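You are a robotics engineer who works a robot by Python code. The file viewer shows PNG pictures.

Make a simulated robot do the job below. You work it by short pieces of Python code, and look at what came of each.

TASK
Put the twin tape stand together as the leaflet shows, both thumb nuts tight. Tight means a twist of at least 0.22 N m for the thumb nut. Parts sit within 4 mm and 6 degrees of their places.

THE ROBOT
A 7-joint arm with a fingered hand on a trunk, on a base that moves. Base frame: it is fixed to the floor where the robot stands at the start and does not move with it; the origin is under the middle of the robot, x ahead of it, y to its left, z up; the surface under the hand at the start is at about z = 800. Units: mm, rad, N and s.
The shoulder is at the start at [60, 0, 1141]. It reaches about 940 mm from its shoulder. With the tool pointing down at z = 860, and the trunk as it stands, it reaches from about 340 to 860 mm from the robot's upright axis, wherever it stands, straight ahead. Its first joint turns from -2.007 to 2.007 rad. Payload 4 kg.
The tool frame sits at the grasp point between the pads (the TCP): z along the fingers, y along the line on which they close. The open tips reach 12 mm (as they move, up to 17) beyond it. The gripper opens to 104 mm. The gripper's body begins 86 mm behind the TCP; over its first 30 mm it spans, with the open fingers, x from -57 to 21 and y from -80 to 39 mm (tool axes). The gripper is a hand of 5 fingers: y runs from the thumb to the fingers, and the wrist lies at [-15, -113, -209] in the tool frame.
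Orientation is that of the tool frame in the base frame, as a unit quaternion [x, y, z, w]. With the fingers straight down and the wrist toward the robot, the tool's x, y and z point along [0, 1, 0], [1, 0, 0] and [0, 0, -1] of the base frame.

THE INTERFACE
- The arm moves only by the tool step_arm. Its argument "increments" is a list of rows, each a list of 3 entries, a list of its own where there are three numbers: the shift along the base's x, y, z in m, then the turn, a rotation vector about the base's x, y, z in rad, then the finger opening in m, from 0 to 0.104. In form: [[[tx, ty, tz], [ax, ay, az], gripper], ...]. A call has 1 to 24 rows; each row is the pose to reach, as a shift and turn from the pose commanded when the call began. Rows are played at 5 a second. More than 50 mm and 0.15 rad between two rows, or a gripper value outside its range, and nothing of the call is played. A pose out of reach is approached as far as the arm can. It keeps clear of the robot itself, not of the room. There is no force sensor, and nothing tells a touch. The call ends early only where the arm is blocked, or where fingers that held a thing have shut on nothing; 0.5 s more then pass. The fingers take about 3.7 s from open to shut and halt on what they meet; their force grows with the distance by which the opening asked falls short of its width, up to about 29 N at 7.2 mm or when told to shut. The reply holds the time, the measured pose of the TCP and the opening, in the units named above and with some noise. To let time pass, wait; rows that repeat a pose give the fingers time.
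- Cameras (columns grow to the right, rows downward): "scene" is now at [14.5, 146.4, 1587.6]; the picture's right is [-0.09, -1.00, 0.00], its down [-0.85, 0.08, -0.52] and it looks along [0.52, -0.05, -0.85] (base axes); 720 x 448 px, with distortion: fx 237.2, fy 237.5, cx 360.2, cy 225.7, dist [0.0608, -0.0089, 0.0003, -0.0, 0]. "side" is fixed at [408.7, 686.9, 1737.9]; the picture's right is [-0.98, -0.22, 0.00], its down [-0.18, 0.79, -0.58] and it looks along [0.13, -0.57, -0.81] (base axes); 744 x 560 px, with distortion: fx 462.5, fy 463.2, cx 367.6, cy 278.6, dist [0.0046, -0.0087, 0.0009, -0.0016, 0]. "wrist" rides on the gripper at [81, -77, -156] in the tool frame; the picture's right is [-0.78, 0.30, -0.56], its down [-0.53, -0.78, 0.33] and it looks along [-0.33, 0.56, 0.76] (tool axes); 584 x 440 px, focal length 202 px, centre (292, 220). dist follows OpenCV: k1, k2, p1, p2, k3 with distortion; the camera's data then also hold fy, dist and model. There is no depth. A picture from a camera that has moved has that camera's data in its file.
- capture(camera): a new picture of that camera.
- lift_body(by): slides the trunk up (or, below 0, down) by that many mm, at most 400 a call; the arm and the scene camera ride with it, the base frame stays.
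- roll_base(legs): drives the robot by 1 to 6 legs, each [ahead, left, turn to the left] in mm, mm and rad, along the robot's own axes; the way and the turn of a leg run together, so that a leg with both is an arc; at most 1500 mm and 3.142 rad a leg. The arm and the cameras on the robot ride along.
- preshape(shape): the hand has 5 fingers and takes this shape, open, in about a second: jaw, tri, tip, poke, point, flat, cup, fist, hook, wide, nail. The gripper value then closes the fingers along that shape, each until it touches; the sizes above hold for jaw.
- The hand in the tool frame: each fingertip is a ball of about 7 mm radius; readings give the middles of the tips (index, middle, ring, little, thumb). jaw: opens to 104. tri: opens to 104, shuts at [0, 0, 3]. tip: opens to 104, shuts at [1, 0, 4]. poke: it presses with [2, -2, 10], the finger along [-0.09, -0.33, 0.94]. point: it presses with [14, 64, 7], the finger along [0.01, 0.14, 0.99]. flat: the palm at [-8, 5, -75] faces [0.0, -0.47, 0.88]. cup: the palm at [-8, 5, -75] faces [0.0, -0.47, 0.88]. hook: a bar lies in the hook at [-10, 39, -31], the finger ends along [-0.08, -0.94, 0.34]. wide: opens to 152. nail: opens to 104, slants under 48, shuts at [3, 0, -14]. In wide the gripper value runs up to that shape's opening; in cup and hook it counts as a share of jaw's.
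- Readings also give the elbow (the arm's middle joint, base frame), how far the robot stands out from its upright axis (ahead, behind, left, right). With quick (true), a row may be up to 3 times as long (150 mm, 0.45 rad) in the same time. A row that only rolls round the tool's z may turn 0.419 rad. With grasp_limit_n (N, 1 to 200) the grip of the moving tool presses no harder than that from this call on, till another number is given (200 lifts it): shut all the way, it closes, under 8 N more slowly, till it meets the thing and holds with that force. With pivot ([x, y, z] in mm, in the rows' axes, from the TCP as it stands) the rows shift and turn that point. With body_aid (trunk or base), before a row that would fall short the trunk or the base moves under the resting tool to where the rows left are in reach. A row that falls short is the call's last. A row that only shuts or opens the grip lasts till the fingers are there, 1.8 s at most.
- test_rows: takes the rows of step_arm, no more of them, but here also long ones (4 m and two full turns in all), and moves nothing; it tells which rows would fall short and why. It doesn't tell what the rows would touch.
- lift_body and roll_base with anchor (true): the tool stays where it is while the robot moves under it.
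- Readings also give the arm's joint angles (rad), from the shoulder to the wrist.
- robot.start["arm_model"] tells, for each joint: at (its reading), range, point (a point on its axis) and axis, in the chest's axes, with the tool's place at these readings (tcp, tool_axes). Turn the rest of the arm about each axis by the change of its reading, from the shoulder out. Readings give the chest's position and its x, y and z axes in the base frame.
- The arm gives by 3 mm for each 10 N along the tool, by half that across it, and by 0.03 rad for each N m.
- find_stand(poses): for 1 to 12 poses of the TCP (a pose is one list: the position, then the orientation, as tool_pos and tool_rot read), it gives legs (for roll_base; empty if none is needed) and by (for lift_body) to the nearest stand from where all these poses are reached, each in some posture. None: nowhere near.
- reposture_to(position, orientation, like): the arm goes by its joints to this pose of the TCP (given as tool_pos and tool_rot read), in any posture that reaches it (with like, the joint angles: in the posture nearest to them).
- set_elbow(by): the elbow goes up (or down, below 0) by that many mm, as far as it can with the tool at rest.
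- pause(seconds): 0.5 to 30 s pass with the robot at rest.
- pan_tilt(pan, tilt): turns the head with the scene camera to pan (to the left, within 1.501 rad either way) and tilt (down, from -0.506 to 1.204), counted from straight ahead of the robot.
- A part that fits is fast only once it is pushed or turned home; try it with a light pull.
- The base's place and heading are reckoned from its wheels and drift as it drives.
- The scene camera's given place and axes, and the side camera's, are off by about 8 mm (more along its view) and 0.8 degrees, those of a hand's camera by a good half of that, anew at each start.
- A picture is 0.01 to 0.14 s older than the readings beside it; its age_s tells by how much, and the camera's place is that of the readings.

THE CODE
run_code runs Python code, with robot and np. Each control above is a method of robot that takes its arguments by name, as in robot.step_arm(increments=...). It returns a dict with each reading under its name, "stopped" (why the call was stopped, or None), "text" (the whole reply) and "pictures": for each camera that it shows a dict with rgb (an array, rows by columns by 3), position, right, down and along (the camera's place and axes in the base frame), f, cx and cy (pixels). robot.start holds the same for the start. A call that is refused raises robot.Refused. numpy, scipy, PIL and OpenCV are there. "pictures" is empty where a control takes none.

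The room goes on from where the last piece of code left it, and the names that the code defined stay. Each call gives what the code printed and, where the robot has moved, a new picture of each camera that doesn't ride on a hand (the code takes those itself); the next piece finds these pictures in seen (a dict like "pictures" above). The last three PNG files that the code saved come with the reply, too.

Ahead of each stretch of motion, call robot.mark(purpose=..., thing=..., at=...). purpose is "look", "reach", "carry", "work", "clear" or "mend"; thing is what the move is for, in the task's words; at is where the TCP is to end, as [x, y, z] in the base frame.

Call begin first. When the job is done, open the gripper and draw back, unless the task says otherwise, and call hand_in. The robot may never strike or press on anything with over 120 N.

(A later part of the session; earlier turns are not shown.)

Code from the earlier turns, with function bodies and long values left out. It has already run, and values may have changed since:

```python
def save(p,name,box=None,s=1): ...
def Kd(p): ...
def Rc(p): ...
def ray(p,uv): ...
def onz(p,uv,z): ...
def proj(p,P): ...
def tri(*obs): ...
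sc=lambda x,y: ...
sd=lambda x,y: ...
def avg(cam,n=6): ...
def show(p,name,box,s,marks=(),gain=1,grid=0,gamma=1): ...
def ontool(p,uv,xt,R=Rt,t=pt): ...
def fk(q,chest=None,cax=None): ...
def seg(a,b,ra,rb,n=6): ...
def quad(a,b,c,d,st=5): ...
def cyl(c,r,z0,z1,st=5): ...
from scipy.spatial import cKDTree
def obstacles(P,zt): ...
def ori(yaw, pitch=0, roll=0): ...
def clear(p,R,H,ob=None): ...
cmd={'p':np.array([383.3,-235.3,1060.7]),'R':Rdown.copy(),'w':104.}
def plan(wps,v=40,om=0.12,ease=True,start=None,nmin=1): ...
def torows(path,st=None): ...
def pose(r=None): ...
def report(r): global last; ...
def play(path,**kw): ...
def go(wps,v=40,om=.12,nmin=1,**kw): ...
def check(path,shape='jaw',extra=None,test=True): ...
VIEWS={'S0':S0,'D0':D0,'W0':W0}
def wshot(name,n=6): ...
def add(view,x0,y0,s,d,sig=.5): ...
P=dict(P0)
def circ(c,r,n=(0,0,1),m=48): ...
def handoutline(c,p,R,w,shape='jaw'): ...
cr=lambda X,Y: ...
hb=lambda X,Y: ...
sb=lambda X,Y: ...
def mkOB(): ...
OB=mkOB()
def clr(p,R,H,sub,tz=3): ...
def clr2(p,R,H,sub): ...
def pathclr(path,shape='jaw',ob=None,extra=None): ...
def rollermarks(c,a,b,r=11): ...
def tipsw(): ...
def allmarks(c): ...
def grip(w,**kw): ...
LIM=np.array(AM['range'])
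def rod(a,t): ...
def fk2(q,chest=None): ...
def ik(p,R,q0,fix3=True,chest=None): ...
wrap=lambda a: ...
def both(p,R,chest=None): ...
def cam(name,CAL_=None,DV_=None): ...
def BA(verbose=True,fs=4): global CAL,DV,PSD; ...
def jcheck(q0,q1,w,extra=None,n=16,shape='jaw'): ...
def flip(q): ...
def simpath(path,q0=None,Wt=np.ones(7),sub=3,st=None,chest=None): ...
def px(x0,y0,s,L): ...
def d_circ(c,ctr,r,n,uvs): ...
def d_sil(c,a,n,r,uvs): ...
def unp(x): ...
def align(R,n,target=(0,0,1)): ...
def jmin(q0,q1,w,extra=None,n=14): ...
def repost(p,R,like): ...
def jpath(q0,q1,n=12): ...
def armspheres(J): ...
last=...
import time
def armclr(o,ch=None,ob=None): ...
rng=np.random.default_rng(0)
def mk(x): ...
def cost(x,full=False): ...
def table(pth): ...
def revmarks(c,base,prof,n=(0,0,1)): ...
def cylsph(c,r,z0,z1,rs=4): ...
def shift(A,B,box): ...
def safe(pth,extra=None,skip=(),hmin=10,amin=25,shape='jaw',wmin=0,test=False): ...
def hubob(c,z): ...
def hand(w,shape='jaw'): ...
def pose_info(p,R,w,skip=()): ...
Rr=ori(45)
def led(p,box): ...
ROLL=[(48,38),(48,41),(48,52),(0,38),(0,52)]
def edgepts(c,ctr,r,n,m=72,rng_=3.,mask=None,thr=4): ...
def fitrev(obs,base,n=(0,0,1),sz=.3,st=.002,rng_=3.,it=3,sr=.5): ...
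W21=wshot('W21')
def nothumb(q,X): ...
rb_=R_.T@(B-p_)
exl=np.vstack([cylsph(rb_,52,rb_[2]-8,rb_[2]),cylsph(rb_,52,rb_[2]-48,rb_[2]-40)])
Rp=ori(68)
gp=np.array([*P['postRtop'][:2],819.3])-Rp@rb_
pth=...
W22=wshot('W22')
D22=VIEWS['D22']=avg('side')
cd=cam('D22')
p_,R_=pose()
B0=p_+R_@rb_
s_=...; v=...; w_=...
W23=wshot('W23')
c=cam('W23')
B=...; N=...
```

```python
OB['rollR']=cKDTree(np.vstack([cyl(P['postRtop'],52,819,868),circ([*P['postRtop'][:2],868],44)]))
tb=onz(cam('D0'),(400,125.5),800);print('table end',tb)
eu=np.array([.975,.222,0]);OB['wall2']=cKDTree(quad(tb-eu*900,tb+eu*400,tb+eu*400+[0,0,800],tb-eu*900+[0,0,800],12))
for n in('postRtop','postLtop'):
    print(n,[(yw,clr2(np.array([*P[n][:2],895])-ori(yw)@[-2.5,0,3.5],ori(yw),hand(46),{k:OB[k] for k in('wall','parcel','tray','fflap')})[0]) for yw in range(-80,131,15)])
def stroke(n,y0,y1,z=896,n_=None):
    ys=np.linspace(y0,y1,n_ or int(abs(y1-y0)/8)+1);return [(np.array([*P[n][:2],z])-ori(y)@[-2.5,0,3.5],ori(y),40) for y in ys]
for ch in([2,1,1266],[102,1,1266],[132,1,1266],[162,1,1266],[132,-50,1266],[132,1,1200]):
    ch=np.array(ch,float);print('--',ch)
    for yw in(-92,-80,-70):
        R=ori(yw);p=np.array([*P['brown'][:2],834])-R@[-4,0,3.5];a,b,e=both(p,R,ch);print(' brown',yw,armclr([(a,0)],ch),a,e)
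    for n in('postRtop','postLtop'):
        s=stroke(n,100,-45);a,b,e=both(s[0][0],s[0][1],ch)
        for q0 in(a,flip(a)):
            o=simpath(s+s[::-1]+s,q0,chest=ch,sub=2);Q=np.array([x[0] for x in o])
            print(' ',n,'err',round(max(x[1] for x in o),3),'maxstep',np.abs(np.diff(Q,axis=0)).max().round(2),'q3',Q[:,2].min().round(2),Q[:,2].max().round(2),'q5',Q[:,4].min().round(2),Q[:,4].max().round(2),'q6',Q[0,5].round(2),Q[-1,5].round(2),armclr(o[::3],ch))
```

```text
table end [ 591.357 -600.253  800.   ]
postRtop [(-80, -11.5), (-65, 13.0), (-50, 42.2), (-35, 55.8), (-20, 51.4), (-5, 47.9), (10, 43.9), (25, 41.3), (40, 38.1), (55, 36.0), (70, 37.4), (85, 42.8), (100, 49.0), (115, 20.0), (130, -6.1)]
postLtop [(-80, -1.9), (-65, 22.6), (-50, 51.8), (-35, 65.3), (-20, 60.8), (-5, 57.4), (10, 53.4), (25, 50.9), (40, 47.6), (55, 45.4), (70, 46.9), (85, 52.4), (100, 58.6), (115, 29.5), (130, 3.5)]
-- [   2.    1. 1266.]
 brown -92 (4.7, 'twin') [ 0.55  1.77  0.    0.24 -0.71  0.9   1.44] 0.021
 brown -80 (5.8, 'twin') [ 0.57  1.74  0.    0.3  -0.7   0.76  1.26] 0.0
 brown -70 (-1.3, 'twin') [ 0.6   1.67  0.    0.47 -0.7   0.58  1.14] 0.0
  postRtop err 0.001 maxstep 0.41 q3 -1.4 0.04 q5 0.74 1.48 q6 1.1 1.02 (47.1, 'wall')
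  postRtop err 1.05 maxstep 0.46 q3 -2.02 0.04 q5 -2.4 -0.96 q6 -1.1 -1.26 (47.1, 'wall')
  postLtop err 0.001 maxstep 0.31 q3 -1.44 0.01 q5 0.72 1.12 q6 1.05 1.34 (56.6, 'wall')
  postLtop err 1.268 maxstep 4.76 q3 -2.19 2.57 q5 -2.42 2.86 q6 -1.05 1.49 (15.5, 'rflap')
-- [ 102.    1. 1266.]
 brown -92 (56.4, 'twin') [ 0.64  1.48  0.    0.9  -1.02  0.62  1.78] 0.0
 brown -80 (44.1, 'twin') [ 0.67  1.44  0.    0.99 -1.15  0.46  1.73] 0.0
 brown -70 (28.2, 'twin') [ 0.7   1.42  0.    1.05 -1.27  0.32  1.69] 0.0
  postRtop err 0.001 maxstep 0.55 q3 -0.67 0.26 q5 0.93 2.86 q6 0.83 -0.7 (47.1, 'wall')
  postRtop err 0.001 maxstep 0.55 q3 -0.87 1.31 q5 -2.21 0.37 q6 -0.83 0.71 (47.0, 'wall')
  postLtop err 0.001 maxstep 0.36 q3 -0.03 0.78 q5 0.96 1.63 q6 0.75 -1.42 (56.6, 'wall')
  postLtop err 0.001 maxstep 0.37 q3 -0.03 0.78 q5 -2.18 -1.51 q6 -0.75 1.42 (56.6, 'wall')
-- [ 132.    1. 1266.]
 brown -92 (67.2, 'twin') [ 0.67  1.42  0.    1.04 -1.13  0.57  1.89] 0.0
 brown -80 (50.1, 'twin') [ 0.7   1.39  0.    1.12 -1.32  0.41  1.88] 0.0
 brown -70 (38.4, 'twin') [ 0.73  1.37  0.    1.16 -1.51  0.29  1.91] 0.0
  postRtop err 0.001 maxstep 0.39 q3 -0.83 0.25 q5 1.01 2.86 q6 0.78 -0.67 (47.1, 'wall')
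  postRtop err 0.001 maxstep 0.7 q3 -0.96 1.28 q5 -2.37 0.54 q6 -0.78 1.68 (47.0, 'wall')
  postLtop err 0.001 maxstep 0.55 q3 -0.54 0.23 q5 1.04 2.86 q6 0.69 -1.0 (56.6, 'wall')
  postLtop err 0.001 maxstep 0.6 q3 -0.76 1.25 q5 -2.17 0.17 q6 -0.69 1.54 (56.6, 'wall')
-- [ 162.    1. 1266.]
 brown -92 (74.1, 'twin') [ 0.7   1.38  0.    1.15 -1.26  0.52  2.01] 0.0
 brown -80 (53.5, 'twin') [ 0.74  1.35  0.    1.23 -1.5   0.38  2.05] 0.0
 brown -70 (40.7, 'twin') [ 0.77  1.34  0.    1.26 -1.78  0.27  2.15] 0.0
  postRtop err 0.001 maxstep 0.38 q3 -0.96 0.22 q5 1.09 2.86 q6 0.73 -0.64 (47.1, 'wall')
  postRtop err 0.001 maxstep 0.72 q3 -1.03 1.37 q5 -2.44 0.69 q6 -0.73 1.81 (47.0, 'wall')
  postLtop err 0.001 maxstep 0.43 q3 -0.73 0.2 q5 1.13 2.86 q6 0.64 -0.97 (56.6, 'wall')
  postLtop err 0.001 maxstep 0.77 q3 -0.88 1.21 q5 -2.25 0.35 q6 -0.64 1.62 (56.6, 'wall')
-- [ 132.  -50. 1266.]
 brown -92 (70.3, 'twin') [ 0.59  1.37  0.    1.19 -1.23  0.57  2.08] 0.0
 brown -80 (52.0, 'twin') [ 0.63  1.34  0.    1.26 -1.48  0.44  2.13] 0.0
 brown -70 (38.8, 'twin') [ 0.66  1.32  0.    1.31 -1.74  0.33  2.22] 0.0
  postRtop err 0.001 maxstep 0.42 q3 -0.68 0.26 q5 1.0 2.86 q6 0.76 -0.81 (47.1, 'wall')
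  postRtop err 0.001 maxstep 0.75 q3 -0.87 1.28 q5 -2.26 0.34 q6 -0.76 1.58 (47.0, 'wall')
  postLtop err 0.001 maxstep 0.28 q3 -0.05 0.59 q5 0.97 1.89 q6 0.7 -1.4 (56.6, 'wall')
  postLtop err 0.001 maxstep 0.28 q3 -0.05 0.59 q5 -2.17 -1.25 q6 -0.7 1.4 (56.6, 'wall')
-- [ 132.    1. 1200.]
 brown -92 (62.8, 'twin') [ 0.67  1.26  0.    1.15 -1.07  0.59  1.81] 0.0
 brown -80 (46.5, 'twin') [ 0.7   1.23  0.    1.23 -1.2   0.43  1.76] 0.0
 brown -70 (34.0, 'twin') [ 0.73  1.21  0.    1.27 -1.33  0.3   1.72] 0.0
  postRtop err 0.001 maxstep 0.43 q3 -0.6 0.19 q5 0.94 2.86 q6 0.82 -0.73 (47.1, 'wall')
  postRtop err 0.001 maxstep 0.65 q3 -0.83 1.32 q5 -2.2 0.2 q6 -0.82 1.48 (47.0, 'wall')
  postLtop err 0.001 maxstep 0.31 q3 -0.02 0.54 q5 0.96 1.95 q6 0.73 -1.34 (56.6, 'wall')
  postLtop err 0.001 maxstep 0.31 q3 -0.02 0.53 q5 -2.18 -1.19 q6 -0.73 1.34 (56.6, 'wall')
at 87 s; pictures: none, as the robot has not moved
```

```python
OB['brown']=cKDTree(cyl(P['brown'],52,800,848))
Rbr=ori(-88);gbr=np.array([*P['brown'][:2],834])-Rbr@[-4,0,3.5]
def tab2(pth,q0=None,ch=None,extra=None,skip=(),step=1):
    o=simpath(pth,q0,chest=ch);ob={k:v for k,v in OB.items() if k not in skip}
    for i,((q,e),(p,R,w_)) in enumerate(zip(o,pth)):
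        if i%step==0 or i==len(pth)-1: print(p.round(),q.round(2),fk2(q,ch)[2][3].round(),armclr([(q,e)],ch),clr2(p,R,hand(max(w_,20)) if extra is None else np.vstack([hand(max(w_,20)),extra]),ob),round(e,3))
    return o[-1][0]
pA=plan([(cmd['p']+[0,0,45],Rp,118),([570,230,1030],ori(45,8),124),([470,60,1120],ori(5,15),130)],v=42,om=.13)
q=tab2(pA,step=2);ch=np.array(last['chest position'])+[100,0,0]
st={'p':pA[-1][0]+[100,0,0],'R':pA[-1][1],'w':130}
pB=plan([([600,-110,1120],ori(-45,10)),([635,-330,1050],ori(-85,0)),(gbr+[0,0,60],Rbr)],v=42,om=.13,start=st)
print();q=tab2(pB+[(gbr,Rbr,124)],q,ch,step=2)
Rp2=ori(-5);gp2=np.array([*P['postLtop'][:2],819.3])-Rp2@rb_
pC=plan([(gbr+[0,8,60],Rbr),([635,-340,1040],Rbr),([590,-60,1080],ori(-75)),([560,200,1030],ori(-35)),(gp2+[0,0,98],Rp2),(gp2+[0,0,60],Rp2)],v=42,om=.13,start={'p':gbr,'R':Rbr,'w':104})
print();q=tab2(pC+[(gp2,Rp2,104)],q,ch,extra=exl,skip=('brown',),step=2)
```

```text
[651. 295. 878.] [-0.28  1.37  0.08  0.99 -2.23 -0.54  1.49] [ 393.   95. 1336.] (inf, 'rflap') (7.7, 'rollR') 0.0
[633. 282. 956.] [-0.2   1.12  0.18  1.31 -2.12 -0.38  1.44] [ 371.   65. 1419.] (inf, 'rflap') (37.0, 'wall') 0.0
[ 586.  245. 1013.] [ 0.18  0.99  0.65  1.68 -1.91  0.01  1.1 ] [ 349.  -52. 1460.] (inf, 'rflap') (87.8, 'wall') 0.001
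[ 544.  198. 1059.] [ 0.59  1.07  1.12  1.98 -2.23  0.48  1.36] [ 318. -169. 1436.] (inf, 'rflap') (111.9, 'fflap') 0.0
[ 508.  139. 1095.] [ 0.8   1.    1.28  2.22 -2.31  0.72  1.61] [ 267. -211. 1456.] (inf, 'rflap') (137.6, 'rflap') 0.001
[ 477.   75. 1117.] [ 1.02  0.93  1.4   2.38 -2.32  0.86  1.78] [ 209. -237. 1477.] (inf, 'rflap') (inf, 'rflap') 0.0
[ 470.   60. 1120.] [ 1.07  0.91  1.42  2.42 -2.32  0.88  1.81] [ 195. -242. 1480.] (inf, 'rflap') (inf, 'rflap') 0.0

[ 572.   51. 1120.] [ 1.07  0.91  1.42  2.41 -2.3   0.92  1.84] [ 296. -240. 1482.] (inf, 'rflap') (123.9, 'parcel') 0.0
[ 580.    9. 1120.] [ 1.06  0.88  1.4   2.37 -2.18  1.05  1.94] [ 294. -235. 1489.] (inf, 'rflap') (126.6, 'parcel') 0.0
[ 588.  -42. 1120.] [ 1.07  0.87  1.37  2.3  -2.07  1.15  2.  ] [ 290. -234. 1493.] (inf, 'rflap') (129.3, 'twin') 0.0
[ 598. -100. 1120.] [ 1.09  0.87  1.32  2.2  -1.96  1.23  2.03] [ 286. -237. 1492.] (inf, 'rflap') (121.2, 'twin') 0.001
[ 610. -170. 1112.] [ 1.13  0.92  1.25  2.04 -1.88  1.25  2.01] [ 280. -251. 1479.] (inf, 'rflap') (128.1, 'twin') 0.001
[ 623. -248. 1087.] [ 1.15  1.01  1.16  1.84 -1.83  1.26  1.98] [ 284. -270. 1452.] (inf, 'rflap') (113.9, 'twin') 0.001
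[ 634. -323. 1054.] [ 1.13  1.14  1.08  1.59 -1.77  1.29  1.95] [ 299. -285. 1414.] (inf, 'rflap') (83.7, 'twin') 0.0
[ 641. -387. 1005.] [ 1.12  1.26  1.    1.4  -1.82  1.21  1.88] [ 308. -299. 1373.] (inf, 'rflap') (76.0, 'twin') 0.001
[ 646. -439.  940.] [ 1.1   1.42  0.93  1.19 -1.88  1.1   1.82] [ 321. -306. 1320.] (91.9, 'twin') (63.8, 'wall2') 0.001
[ 648. -464.  898.] [ 1.07  1.52  0.9   1.05 -1.9   1.04  1.78] [ 331. -305. 1285.] (57.5, 'twin') (38.9, 'wall2') 0.0
[ 648. -464.  838.] [ 1.02  1.64  0.86  0.94 -1.95  0.98  1.8 ] [ 344. -297. 1243.] (13.4, 'twin') (2.9, 'brown') 0.0

[ 648. -463.  858.] [ 1.04  1.59  0.88  0.99 -1.94  1.    1.8 ] [ 340. -300. 1258.] (27.4, 'twin') (51.4, 'twin') 0.0
[ 647. -441.  937.] [ 1.09  1.43  0.93  1.18 -1.88  1.11  1.82] [ 323. -306. 1317.] (90.0, 'twin') (72.6, 'wall2') 0.001
[ 641. -393. 1003.] [ 1.11  1.27  1.    1.37 -1.82  1.22  1.88] [ 310. -299. 1369.] (inf, 'rflap') (74.6, 'twin') 0.001
[ 633. -324. 1045.] [ 1.11  1.16  1.07  1.56 -1.76  1.32  1.99] [ 306. -285. 1407.] (inf, 'rflap') (78.8, 'twin') 0.001
[ 620. -244. 1063.] [ 1.07  1.08  1.13  1.75 -1.73  1.38  2.11] [ 311. -270. 1431.] (inf, 'rflap') (90.8, 'twin') 0.001
[ 606. -164. 1074.] [ 0.99  1.04  1.19  1.88 -1.68  1.46  2.24] [ 329. -250. 1445.] (inf, 'rflap') (98.1, 'twin') 0.001
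[ 593.  -83. 1080.] [ 0.85  1.02  1.23  1.96 -1.63  1.54  2.37] [ 361. -222. 1449.] (inf, 'rflap') (105.1, 'twin') 0.001
[ 581.   -1. 1076.] [ 0.68  1.03  1.26  2.02 -1.63  1.56  2.42] [ 396. -188. 1446.] (inf, 'rflap') (103.4, 'parcel') 0.001
[ 570.   79. 1061.] [ 0.49  1.08  1.25  2.05 -1.68  1.57  2.44] [ 435. -144. 1432.] (inf, 'rflap') (92.8, 'parcel') 0.001
[ 561.  158. 1041.] [ 0.28  1.14  1.21  2.01 -1.76  1.56  2.42] [ 469.  -88. 1412.] (inf, 'rflap') (103.0, 'fflap') 0.001
[ 564.  238. 1022.] [ 0.09  1.22  1.18  1.89 -1.83  1.53  2.34] [ 490.  -28. 1388.] (inf, 'rflap') (97.2, 'fflap') 0.001
[ 583.  317. 1008.] [-0.09  1.29  1.15  1.68 -1.88  1.48  2.2 ] [ 498.   30. 1364.] (inf, 'rflap') (70.9, 'postRtop') 0.001
[608. 393. 987.] [-0.24  1.38  1.12  1.44 -1.93  1.39  2.01] [ 496.   84. 1335.] (inf, 'rflap') (47.5, 'postLtop') 0.001
[620. 425. 935.] [-0.3   1.48  1.07  1.31 -2.02  1.24  1.9 ] [ 495.  106. 1299.] (inf, 'rflap') (32.2, 'hubL') 0.0
[620. 425. 859.] [-0.35  1.62  1.    1.21 -2.11  1.16  1.95] [ 491.  122. 1251.] (inf, 'rflap') (-0.1, 'hubL') 0.0
at 87 s; pictures: none, as the robot has not moved
```

```python
allt={'all':cKDTree(np.vstack([t.data for k,t in OB.items() if k not in('brown',)]))}
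pA=plan([(cmd['p']+[0,0,45],Rp,118),([615,265,975],Rp,122)],v=36)
q=simpath(pA)[-1][0];ch0=np.array(last['chest position'])
for d_ in np.linspace(0,100,11): q=simpath([pA[-1]],q,sub=1,chest=ch0+[d_,0,0])[-1][0]
qS=q;print(qS);stS={'p':pA[-1][0],'R':pA[-1][1],'w':122}
def mk(x): return [(x[0:3],ori(*x[3:6])),(x[6:9],ori(*x[9:12])),([635,-335,1045],ori(-85,x[12],x[13]),130),(gbr+[0,0,60],Rbr)]
def cost(x,full=False):
    pth=plan(mk(x),v=45,om=.14,ease=False,start=stS);P_=np.array([stS['p']]+[p for p,_,_ in pth]);c=len(pth)+np.linalg.norm(np.diff(P_,axis=0),axis=1).sum()/60;info=[]
    for Wt in(np.ones(7),np.array([1.15,1,1.15,1,.85,1,.85])):
        o=simpath(pth+[(gbr,Rbr,0)],qS,sub=2,Wt=Wt,chest=ch);a=armclr(o[::2]+o[-1:],ch,ob=allt)[0];m=min(np.min(np.minimum(q-LIM[:,0],LIM[:,1]-q)) for q,_ in o);Q=np.array([k[0] for k in o]);stp=np.abs(np.diff(Q,axis=0)).max()
        c+=max(0,48-a)*.5+max(0,.15-m)*40+max(0,stp-.3)*20;info.append((a,round(m,2),round(stp,2),o[-1][0].round(2)))
    h=pathclr(pth[::2]);c+=max(0,35-h)*.5
    return (c,info,h,len(pth)) if full else c
best=None
for x in([540,130,1080,45,35,0,540,-60,1130,-30,35,0,8,0],[540,130,1080,50,25,20,540,-60,1130,-30,30,10,8,0],[560,130,1080,20,-20,0,600,-60,1120,-50,-20,0,-5,0]):
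    x=np.array(x,float);print(cost(x,True))
    if best is None or cost(x)<best[0]: best=(cost(x),x)
cb,x=best;t0=time.time();sg=np.array([15,15,15,5,5,5]*2+[4,4])
while time.time()-t0<50:
    xn=x+sg*rng.normal(size=14)*rng.choice([.3,1]);cn=cost(xn)
    if cn<cb: x,cb=xn,cn
xb=x.round();print(xb,cost(xb,True))
pB=plan(mk(xb),v=45,om=.14,start=stS);q=tab2(pB+[(gbr,Rbr,124)],qS,ch,step=2)
print();q=tab2(pC+[(gp2,Rp2,104)],q,ch,extra=exl,skip=('brown',),step=3)
```

```text
[-0.084  0.93   0.343  1.715 -2.054 -0.269  1.169]
(np.float64(133.28805918933844), [(-6.7, np.float64(0.0), np.float64(0.92), array([ 1.11,  1.79,  1.2 ,  0.94, -2.25,  1.13,  1.7 ])), (-4.4, np.float64(0.0), np.float64(0.97), array([ 1.11,  1.77,  1.16,  0.94, -2.21,  1.11,  1.72]))], 38.9, 27)
(np.float64(100.41942512877685), [(38.6, np.float64(0.02), np.float64(0.3), array([ 0.84,  1.5 ,  0.4 ,  0.94,  1.62, -0.75, -1.29])), (-34.1, np.float64(0.0), np.float64(0.38), array([ 1.15,  1.99,  1.59,  0.94, -2.59,  1.26,  1.54]))], 38.9, 27)
(np.float64(78.64856178624598), [(22.7, np.float64(0.0), np.float64(0.24), array([ 0.17,  1.98, -1.61,  0.92, -1.57, -0.78,  3.  ])), (23.0, np.float64(0.0), np.float64(0.23), array([ 0.17,  1.98, -1.61,  0.92, -1.57, -0.78,  3.  ]))], 38.9, 27)
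[ 599.   27. 1036.   22.  -11.   -2.  604. -127. 1040.  -38.    5.  -15.    1.    1.] (np.float64(38.55464988062096), [(56.0, np.float64(0.55), np.float64(0.15), array([ 0.64,  1.46, -0.03,  0.94, -1.03,  0.55,  1.75])), (51.8, np.float64(0.55), np.float64(0.16), array([ 0.69,  1.46,  0.1 ,  0.94, -1.18,  0.6 ,  1.8 ]))], 36.7, 25)
[613. 244. 981.] [-0.05  0.89  0.35  1.76 -2.03 -0.25  1.17] [ 435.   14. 1486.] (inf, 'rflap') (64.5, 'wall') 0.0
[ 606.  159. 1007.] [ 0.05  0.74  0.29  1.92 -1.96 -0.21  1.26] [ 398.  -11. 1525.] (inf, 'rflap') (80.9, 'wall') 0.001
[ 601.   80. 1028.] [ 0.02  0.61  0.09  2.   -1.99 -0.22  1.48] [ 364.   -3. 1553.] (inf, 'rflap') (31.7, 'parcel') 0.001
[ 599.   18. 1036.] [-0.08  0.57 -0.13  2.03 -2.04 -0.2   1.73] [ 350.   16. 1562.] (inf, 'rflap') (50.3, 'parcel') 0.001
[ 600.  -25. 1038.] [ 0.01  0.55 -0.05  2.09 -1.92  0.03  1.75] [ 344.   -0. 1566.] (inf, 'rflap') (60.3, 'parcel') 0.001
[ 601.  -60. 1039.] [ 0.05  0.56  0.01  2.11 -1.88  0.27  1.91] [ 347.   -9. 1564.] (inf, 'rflap') (70.4, 'parcel') 0.0
[ 603.  -97. 1039.] [ 0.03  0.59 -0.01  2.09 -1.78  0.46  2.03] [ 358.   -4. 1557.] (inf, 'rflap') (84.7, 'parcel') 0.0
[ 605. -145. 1040.] [ 0.05  0.64 -0.05  2.03 -1.65  0.56  2.09] [ 371.   -9. 1548.] (inf, 'rflap') (103.4, 'parcel') 0.0
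[ 615. -209. 1042.] [ 0.17  0.68 -0.07  1.91 -1.46  0.54  2.05] [ 379.  -37. 1539.] (inf, 'rflap') (120.3, 'parcel') 0.0
[ 627. -280. 1044.] [ 0.33  0.75 -0.05  1.74 -1.22  0.57  1.93] [ 388.  -76. 1523.] (inf, 'rflap') (101.2, 'twin') 0.001
[ 637. -350. 1042.] [ 0.49  0.84 -0.    1.53 -1.03  0.64  1.82] [ 393. -121. 1500.] (inf, 'rflap') (76.3, 'twin') 0.001
[ 643. -413.  981.] [ 0.58  1.05 -0.01  1.32 -1.02  0.6   1.76] [ 417. -164. 1441.] (inf, 'rflap') (73.4, 'twin') 0.001
[ 647. -455.  913.] [ 0.63  1.26 -0.01  1.11 -1.02  0.58  1.72] [ 431. -196. 1373.] (95.9, 'twin') (47.7, 'wall2') 0.001
[ 648. -464.  838.] [ 0.64  1.46 -0.03  0.94 -1.03  0.55  1.75] [ 443. -205. 1305.] (56.0, 'twin') (2.9, 'brown') 0.0

[ 648. -463.  858.] [ 0.64  1.41 -0.02  0.99 -1.03  0.56  1.75] [ 441. -204. 1324.] (66.4, 'twin') (51.4, 'twin') 0.0
[ 644. -420.  972.] [ 0.59  1.09  0.    1.28 -1.01  0.62  1.75] [ 420. -171. 1430.] (inf, 'rflap') (74.0, 'twin') 0.001
[ 633. -324. 1045.] [ 0.45  0.82  0.01  1.56 -1.    0.69  1.85] [ 392. -110. 1507.] (inf, 'rflap') (78.8, 'twin') 0.001
[ 613. -204. 1069.] [ 0.26  0.63  0.04  1.82 -1.06  0.73  2.03] [ 363.  -51. 1549.] (inf, 'rflap') (94.9, 'twin') 0.001
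[ 593.  -83. 1080.] [ 0.05  0.54  0.12  1.96 -1.05  0.83  2.19] [ 341.   -7. 1567.] (inf, 'rflap') (105.1, 'twin') 0.001
[ 575.   39. 1069.] [-0.17  0.53  0.23  2.04 -1.13  0.85  2.3 ] [ 337.   30. 1569.] (inf, 'rflap') (98.2, 'parcel') 0.001
[ 561.  158. 1041.] [-0.37  0.64  0.31  2.01 -1.27  0.85  2.38] [ 356.   77. 1548.] (inf, 'rflap') (103.0, 'fflap') 0.001
[ 572.  278. 1015.] [-0.53  0.81  0.36  1.79 -1.34  0.89  2.29] [ 382.  128. 1508.] (inf, 'rflap') (81.5, 'postRtop') 0.001
[608. 393. 987.] [-0.62  1.03  0.4   1.44 -1.37  0.9   2.05] [ 407.  177. 1446.] (inf, 'rflap') (47.5, 'postLtop') 0.001
[620. 425. 919.] [-0.66  1.21  0.36  1.29 -1.48  0.78  2.01] [ 421.  203. 1389.] (inf, 'rflap') (17.2, 'hubL') 0.0
[620. 425. 859.] [-0.69  1.35  0.32  1.21 -1.54  0.74  2.08] [ 426.  219. 1343.] (inf, 'rflap') (-0.1, 'hubL') 0.0
at 87 s; pictures: none, as the robot has not moved
```

```python
robot.mark(purpose='reach',thing='brown tape roll',at=gbr.round().tolist())
play(pA)
W24=wshot('W24');D24=VIEWS['D24']=avg('side');S24=VIEWS['S24']=avg('scene')
r=robot.roll_base(legs=[[100,0,0]],anchor=True);report(r);print(r['text'])
W25=wshot('W25');D25=VIEWS['D25']=avg('side');S25=VIEWS['S25']=avg('scene')
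show(W24,'a.png',(0,0,584,440),2,[allmarks(cam('W24'))],grid=20,gamma=.7)
show(W25,'b.png',(0,0,584,440),2,[allmarks(cam('W25'))],grid=20,gamma=.7)
```

```text
t 89.2 pos [614.5 264.9 974.6] err [-0.5 -0.1 -0.4] roterr [-0.002 -0.002 -0.   ] w 122.7 stopped None 
  q [-0.213, 1.058, 0.115, 1.328, -2.241, -0.525, 1.459] elbow [357.8, 62.5, 1438.8] chest [3.3, 1.2, 1266.8]
t 91.9 pos [613.1 263.7 976.1] err [-1.9 -1.3  1.1] roterr [-0.002 -0.002 -0.   ] w 122.7 stopped None 
  q [-0.073, 0.929, 0.36, 1.717, -2.08, -0.257, 1.189] elbow [437.2, 20.9, 1476.8] chest [101.0, 0.8, 1267.1]
t: 91.9
tool_pos: [613.1, 263.7, 976.1]
tool_rot: [0.191, 0.982, -0.001, 0.001]
width: 122.7
shape: wide
fingertips: [[6.6, 66.8, -2.2], [-11.3, 67.6, -0.9], [-26.9, 67.9, -5.0], [-42.2, 63.8, -24.4], [0.0, -67.4, -3.9]]
joint angles: [-0.073, 0.929, 0.36, 1.717, -2.08, -0.257, 1.189]
elbow: [437.2, 20.9, 1476.8]
trunk travel left (down, up): [-847.0, 143.0]
robot x, y, heading: [96.9, 0.8, 0.001]
stands out: [588.0, 276.0, 340.0, 276.0]
chest position: [101.0, 0.8, 1267.1]
chest axes: [[1.0, -0.0002, -0.0015], [0.0002, 1.0, -0.0011], [0.0015, 0.0011, 1.0]]
head pan, tilt: [-0.089, 1.023]
at 92 s; pictures: scene, side, a.png, b.png
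```

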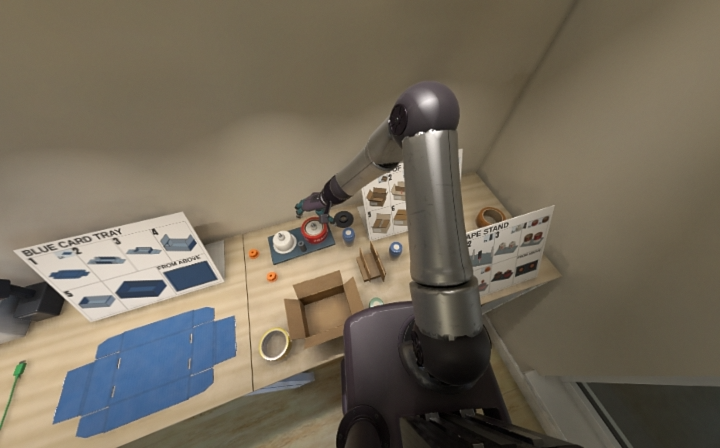

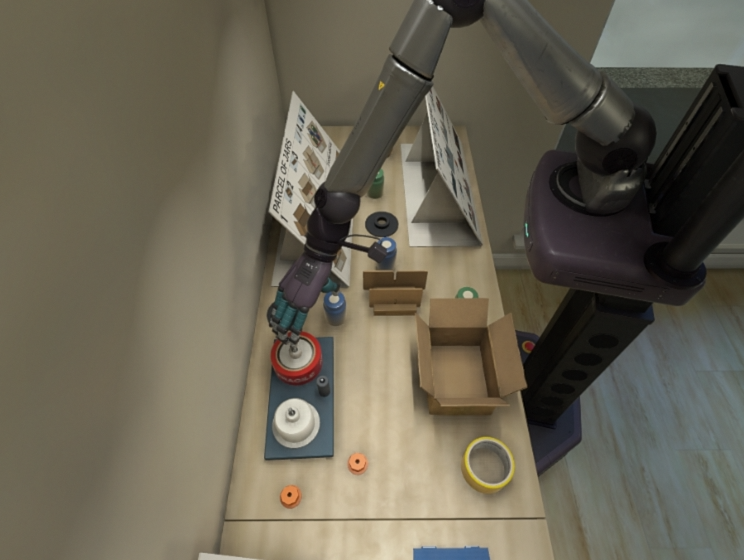

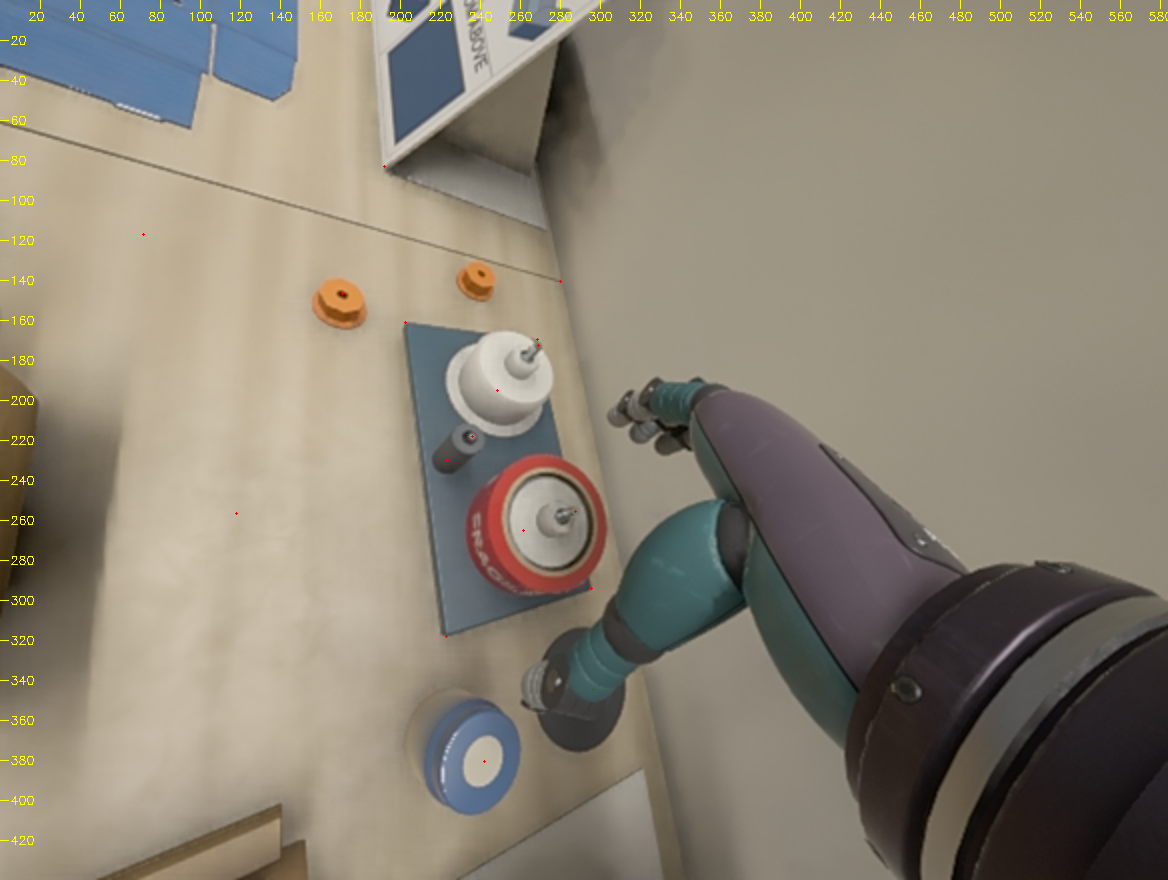

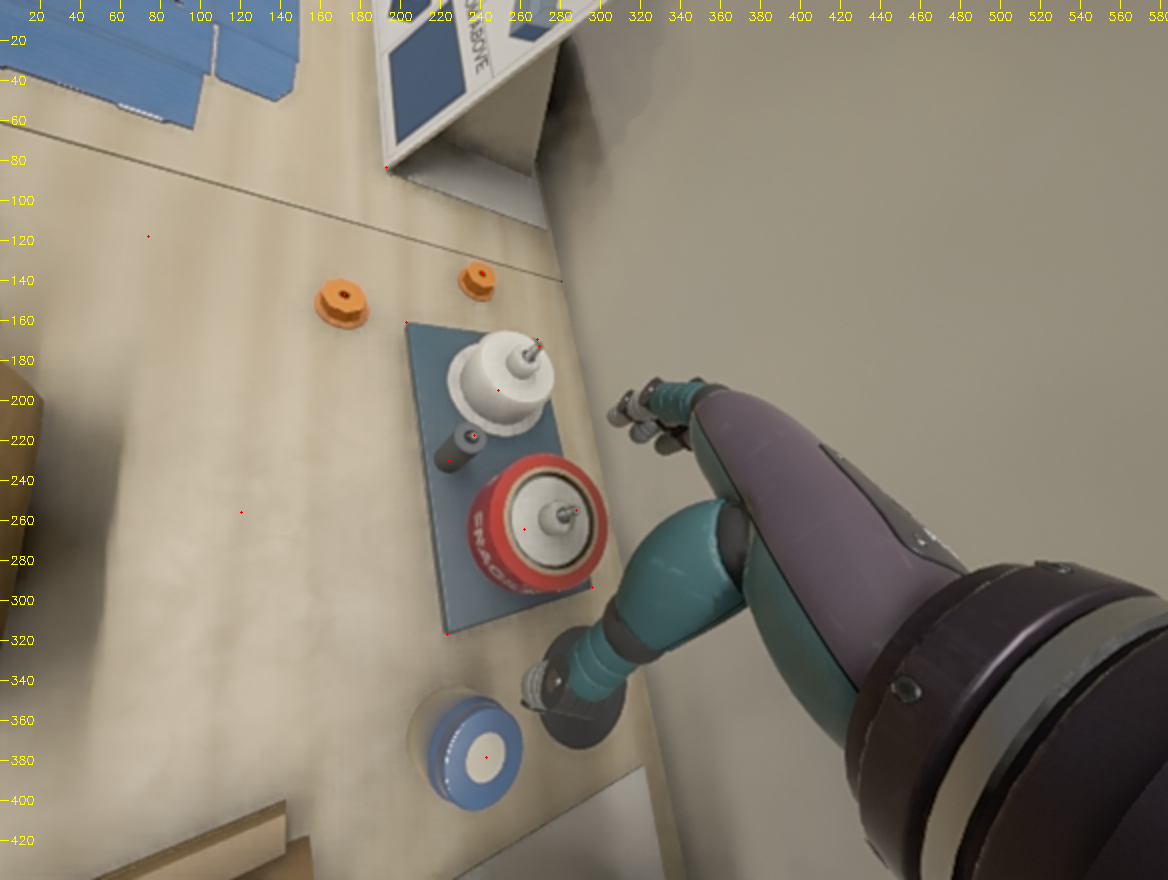

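```python
cmd['p']=cmd['p']+[-1.2,-1.2,.8]
xb[0]=586;xb[6]=598
pth=plan(mk(xb)[:2],v=45,om=.135)
if safe(pth,hmin=25,amin=40):
    play(pth);W26=wshot('W26',4);S26=VIEWS['S26']=avg('scene',4)
    pth=plan(mk(xb)[2:],v=42,om=.135)
    if safe(pth+[(gbr,Rbr,124)],skip=('brown',),hmin=25,amin=42):
        play(pth);W27=wshot('W27');c=cam('W27');D27=VIEWS['D27']=avg('side')
        show(W27,'b.png',(0,0,584,440),2,revmarks(c,[*P['brown'][:2],800],ROLL)+[allmarks(c)],grid=20,gamma=.6)
    show(W26,'a.png',(0,0,584,440),2,[allmarks(cam('W26'))],grid=20,gamma=.6)
```

```text
16 rows arm (inf, 'rflap') hand (41.0, 'parcel') limit 0.52 err 0.001 q [ 0.17  0.63  0.14  2.06 -1.75  0.65  2.07] elbow [ 364.  -34. 1550.]
t 95.6 pos [ 596.1 -126.4 1040.4] err [-1.9  0.6  0.4] roterr [0.002 0.005 0.003] w 122.7 stopped None 
  q [0.148, 0.623, 0.115, 2.066, -1.728, 0.634, 2.061] elbow [361.7, -32.0, 1548.1] chest [100.6, 0.8, 1266.7]
14 rows arm (52.4, 'twin') hand (38.9, 'wall2') limit 0.62 err 0.001 q [ 0.67  1.47  0.06  0.93 -1.13  0.59  1.78] elbow [ 432. -216. 1303.]
t 99.8 pos [ 646.5 -462.9  896.6] err [-1.007  1.215 -0.9  ] roterr [-0.     0.004  0.001] w 129.9 stopped None 
  q [0.674, 1.311, 0.065, 1.054, -1.096, 0.616, 1.742] elbow [420.0, -213.4, 1356.6] chest [100.2, -0.7, 1267.5]
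at 100 s; pictures: scene, side, b.png, a.png
```

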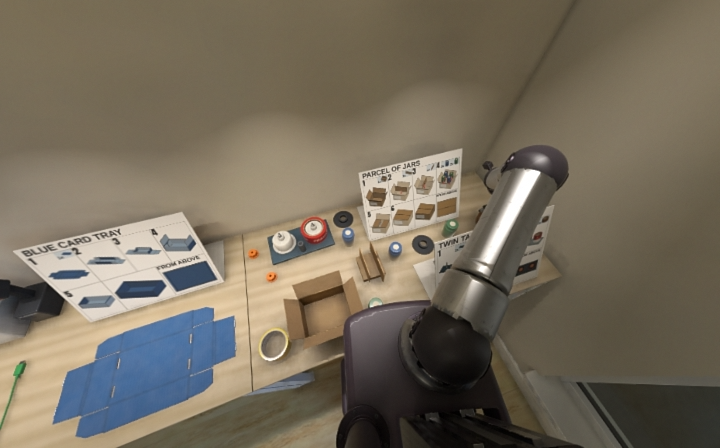

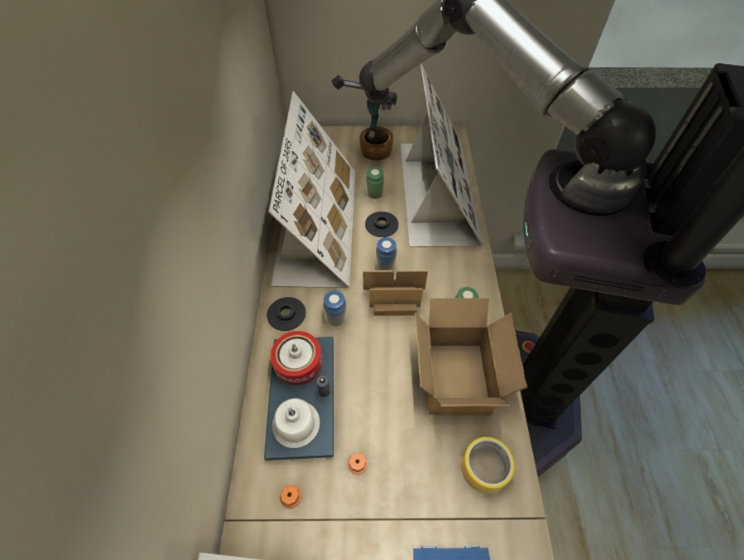

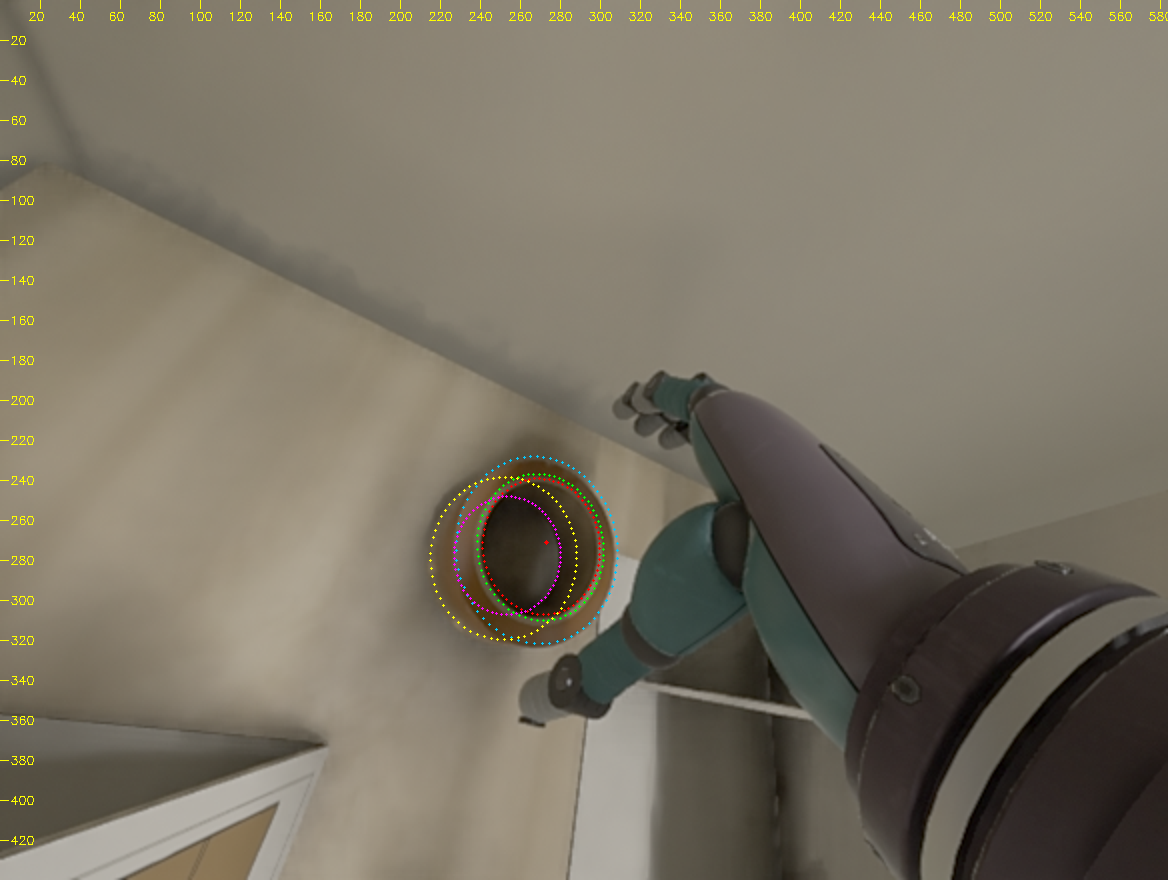

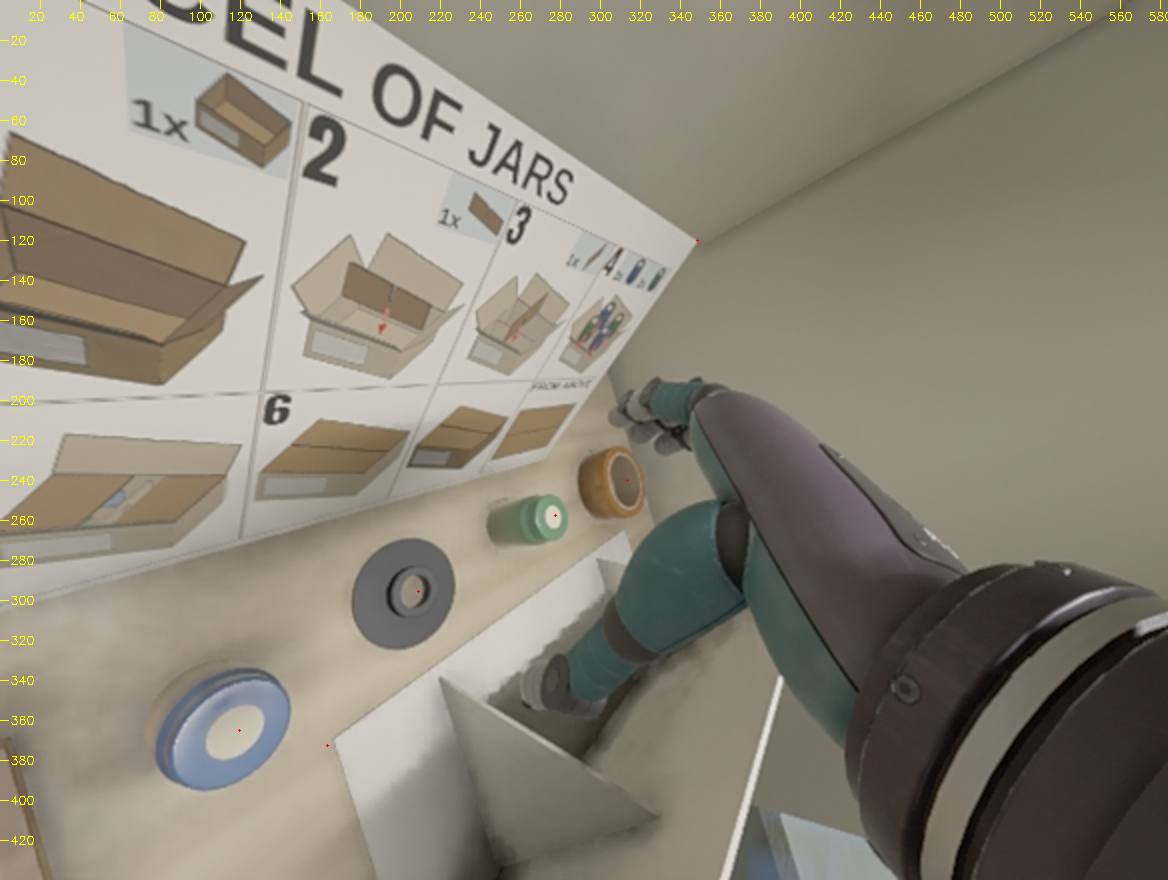

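```python
c=cam('W27');cb_=dict(c);cb_['rgb']=255*(np.asarray(c['rgb'])/255)**.6
B,N=fitrev([(cb_,[(48,38)],None),(cb_,[(48,52)],lambda q,X:q[0]>262),(cb_,[(0,52)],lambda q,X:q[0]<245)],[P['brown'][0],P['brown'][1]+1.5,800],sz=.5,rng_=2)
show(W27,'a.png',(200,210,330,340),6,revmarks(c,B,ROLL),grid=10,gamma=.5)
assert np.linalg.norm(B[:2]-P['brown'][:2])<4
P['brown']=B+[0,0,48];gbr=np.array([*P['brown'][:2],834])-Rbr@[-4,0,3.5];e=pose()[0]-cmd['p'];e[2]=0
go([(gbr-e+[0,0,30],Rbr,126),(gbr-e,Rbr,122)],v=20)
grip(90,grasp_limit_n=22)
W28=wshot('W28');c=cam('W28');cb_=dict(c);cb_['rgb']=255*(np.asarray(c['rgb'])/255)**.6
B,N=fitrev([(cb_,[(48,38)],nothumb),(cb_,[(0,51.8)],lambda q,X:q[0]<255)],B,sz=1,st=.02,rng_=2)
p_,R_=pose();rb_=R_.T@(B-p_);print(rb_)
show(W28,'b.png',(200,170,400,370),4,revmarks(c,B,ROLL,N)+[proj(c,tipsw())],grid=10,gamma=.5)
OB.pop('brown')
Rp=ori(0);gp=np.array([*P['postLtop'][:2],819.3])-Rp@rb_
pth=plan([(cmd['p']+[0,8,60],Rbr),([632,-345,1010],Rbr),([590,-60,1040],ori(-75)),([565,200,1020],ori(-35)),(gp+[-3,-10,102],Rp),(gp+[0,0,60],Rp)],v=48,om=.14)
ok=safe(pth,extra=exl,wmin=104);tab2(pth+[(gp,Rp,114)],extra=exl,step=3)
```

```text
fit [ 643.96 -461.73  799.9 ] tilt deg [-0.1  0. ] dr {(0, 52): np.float64(0.22), (48, 38): np.float64(-0.41), (48, 52): np.float64(-0.71)} n [70, 40, 19] mad 0.2
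t 101.3 pos [ 648.2 -462.6  839.2] err [-0.767  0.205  1.7  ] roterr [-0.     0.004  0.001] w 122.6 stopped None 
  q [0.651, 1.457, 0.026, 0.941, -1.094, 0.583, 1.78] elbow [435.1, -211.0, 1305.5] chest [100.3, -0.6, 1267.5]
t 102.7 pos [ 648.  -463.3  841. ] err [-0.967 -0.495  3.5  ] roterr [-0.008 -0.002  0.001] w 94.7 stopped None 
  q [0.646, 1.454, 0.019, 0.944, -1.1, 0.579, 1.791] elbow [434.3, -207.6, 1306.3] chest [99.9, -0.3, 1267.5]
  tips [[5.6, 59.0, 2.0], [-12.3, 54.9, 4.1], [-26.9, 52.8, 0.1], [-42.6, 52.6, -16.9], [0.7, -59.1, 1.2]]
fit [ 643.09 -463.22  800.23] tilt deg [-0.5  0.3] dr {(0, 51.8): np.float64(0.48), (48, 38): np.float64(-0.07)} n [35, 17] mad 0.15
[-4.984 -0.586 40.761]
24 rows arm (67.1, 'twin') hand (17.7, 'hubL') limit 0.57 err 0.001 q [-0.62  1.22  0.4   1.31 -1.55  0.75  1.96] elbow [ 425.  191. 1389.]
[ 649. -461.  861.] [ 0.65  1.41  0.04  0.98 -1.09  0.59  1.76] [ 433. -211. 1324.] (67.1, 'twin') (53.2, 'twin') 0.0
[ 640. -397.  981.] [ 0.58  1.04  0.05  1.34 -1.08  0.65  1.83] [ 412. -166. 1444.] (inf, 'rflap') (74.8, 'twin') 0.001
[ 620. -267. 1025.] [ 0.38  0.8   0.04  1.7  -1.14  0.67  2.05] [ 391.  -92. 1513.] (inf, 'rflap') (84.3, 'twin') 0.001
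[ 599. -129. 1038.] [ 0.14  0.67  0.1   1.92 -1.16  0.76  2.26] [ 373.  -30. 1543.] (inf, 'rflap') (91.2, 'parcel') 0.001
[ 581.   10. 1038.] [-0.11  0.63  0.22  2.01 -1.21  0.83  2.4 ] [ 365.   21. 1550.] (inf, 'rflap') (82.4, 'parcel') 0.001
[ 567.  150. 1026.] [-0.33  0.69  0.32  1.99 -1.32  0.86  2.42] [ 370.   73. 1537.] (inf, 'rflap') (91.5, 'parcel') 0.001
[ 578.  288. 1008.] [-0.5   0.85  0.39  1.76 -1.4   0.88  2.26] [ 390.  125. 1499.] (inf, 'rflap') (72.2, 'postRtop') 0.001
[616. 410. 968.] [-0.59  1.09  0.42  1.41 -1.5   0.79  1.95] [ 417.  172. 1430.] (inf, 'rflap') (38.3, 'postLtop') 0.001
[621. 426. 860.] [-0.66  1.35  0.35  1.22 -1.62  0.71  2.04] [ 430.  208. 1344.] (inf, 'rflap') (1.3, 'hubL') 0.0
at 103 s; pictures: scene, side, a.png, b.png
```

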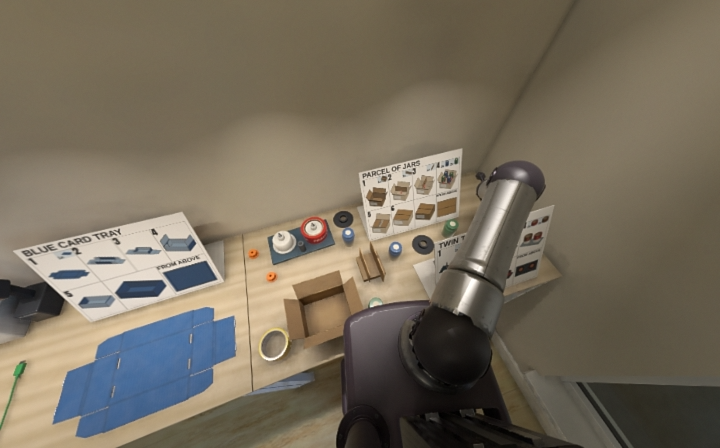

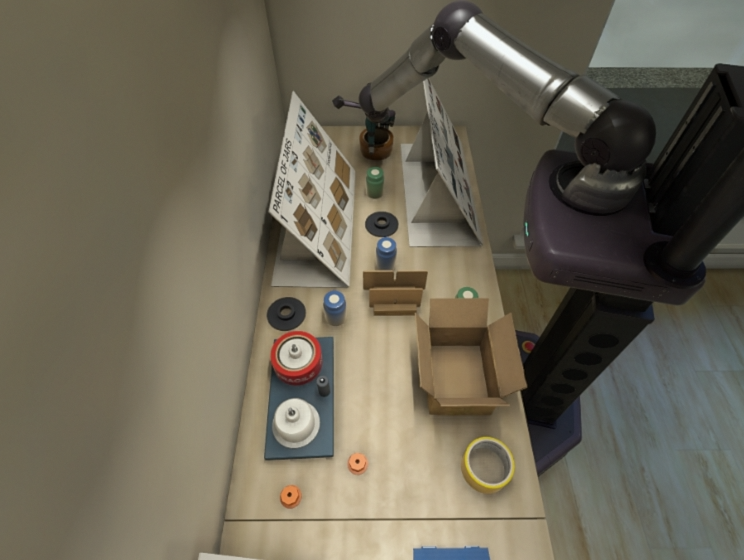

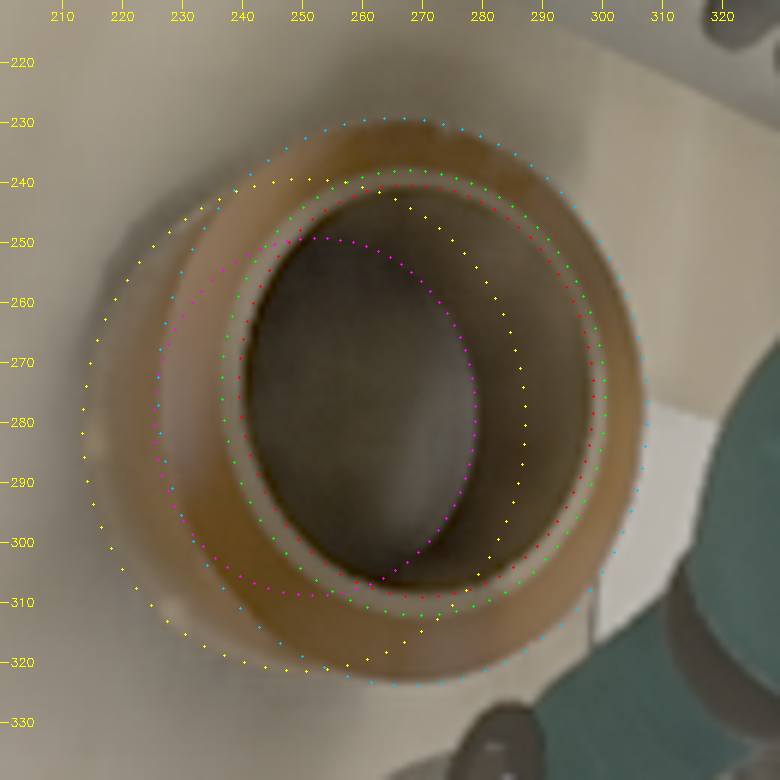

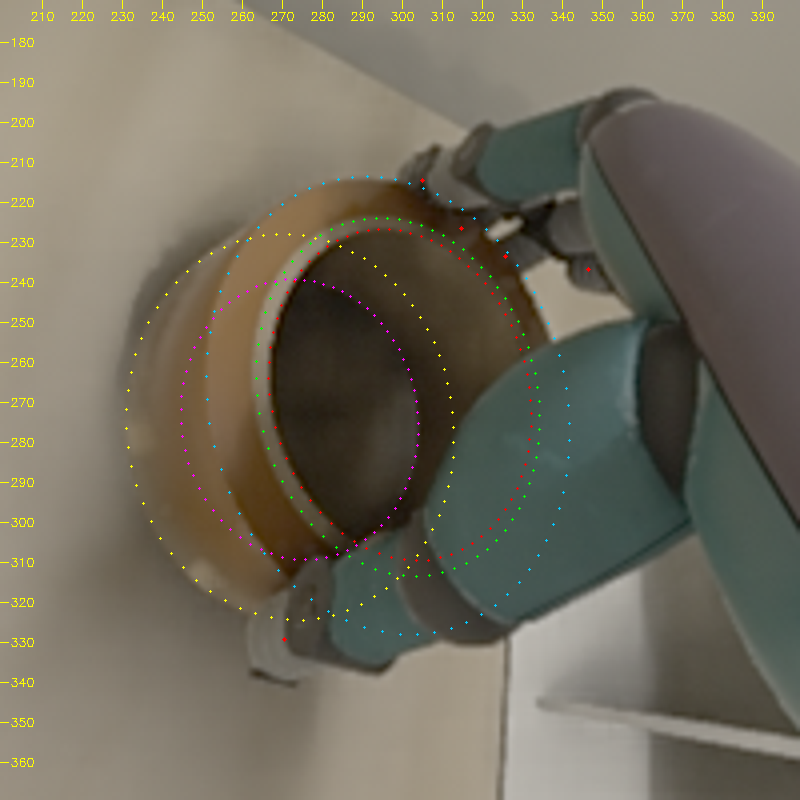

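```python
robot.mark(purpose='carry',thing='brown tape roll onto the left hub',at=gp.round().tolist())
play(pth);print(last['fingertips'])
W29=wshot('W29');c=cam('W29');D29=VIEWS['D29']=avg('side');cd=cam('D29')
p_,R_=pose();B0=p_+R_@rb_
B,N=fitrev([(c,[(48,38)],nothumb),(c,[(48,51.5)],lambda q,X:q[1]<225 and q[0]<300),(c,[(0,51.8)],lambda q,X:q[0]<255),(c,[(0,38)],lambda q,X:q[0]>285 and q[1]<285)],B0,sz=2,st=.05,rng_=2.5)
print(B0,P['postLtop'])
show(W29,'a.png',(200,170,400,370),5,revmarks(c,B,ROLL,N)+revmarks(c,P['postLbot'],[(66,11.5),(83,4),(4,47)]),grid=10,gamma=.6)
show(D29,'b.png',(250,360,340,450),10,revmarks(cd,B,ROLL,N),grid=10,gamma=.8)
```

```text
t 109.0 pos [622.1 426.3 920. ] err [ 1.25   0.725 -0.061] roterr [-0.006  0.    -0.001] w 94.7 stopped None 
  q [-0.609, 1.215, 0.417, 1.309, -1.566, 0.761, 1.962] elbow [427.2, 190.0, 1391.8] chest [99.6, 3.8, 1267.3]
[[6.1, 57.6, 2.4], [-11.0, 54.1, 3.7], [-26.9, 52.8, 0.1], [-42.6, 52.6, -16.9], [-1.5, -58.4, 1.3]]
fit [621.34 420.28 881.79] tilt deg [-0.3  1.4] dr {(0, 38): np.float64(-2.48), (0, 51.8): np.float64(0.56), (48, 38): np.float64(0.37), (48, 51.5): np.float64(-0.41)} n [44, 9, 16, 20] mad 0.48
[621.506 421.086 879.268] [620.263 420.591 898.231]
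at 109 s; pictures: scene, side, a.png, b.png
```

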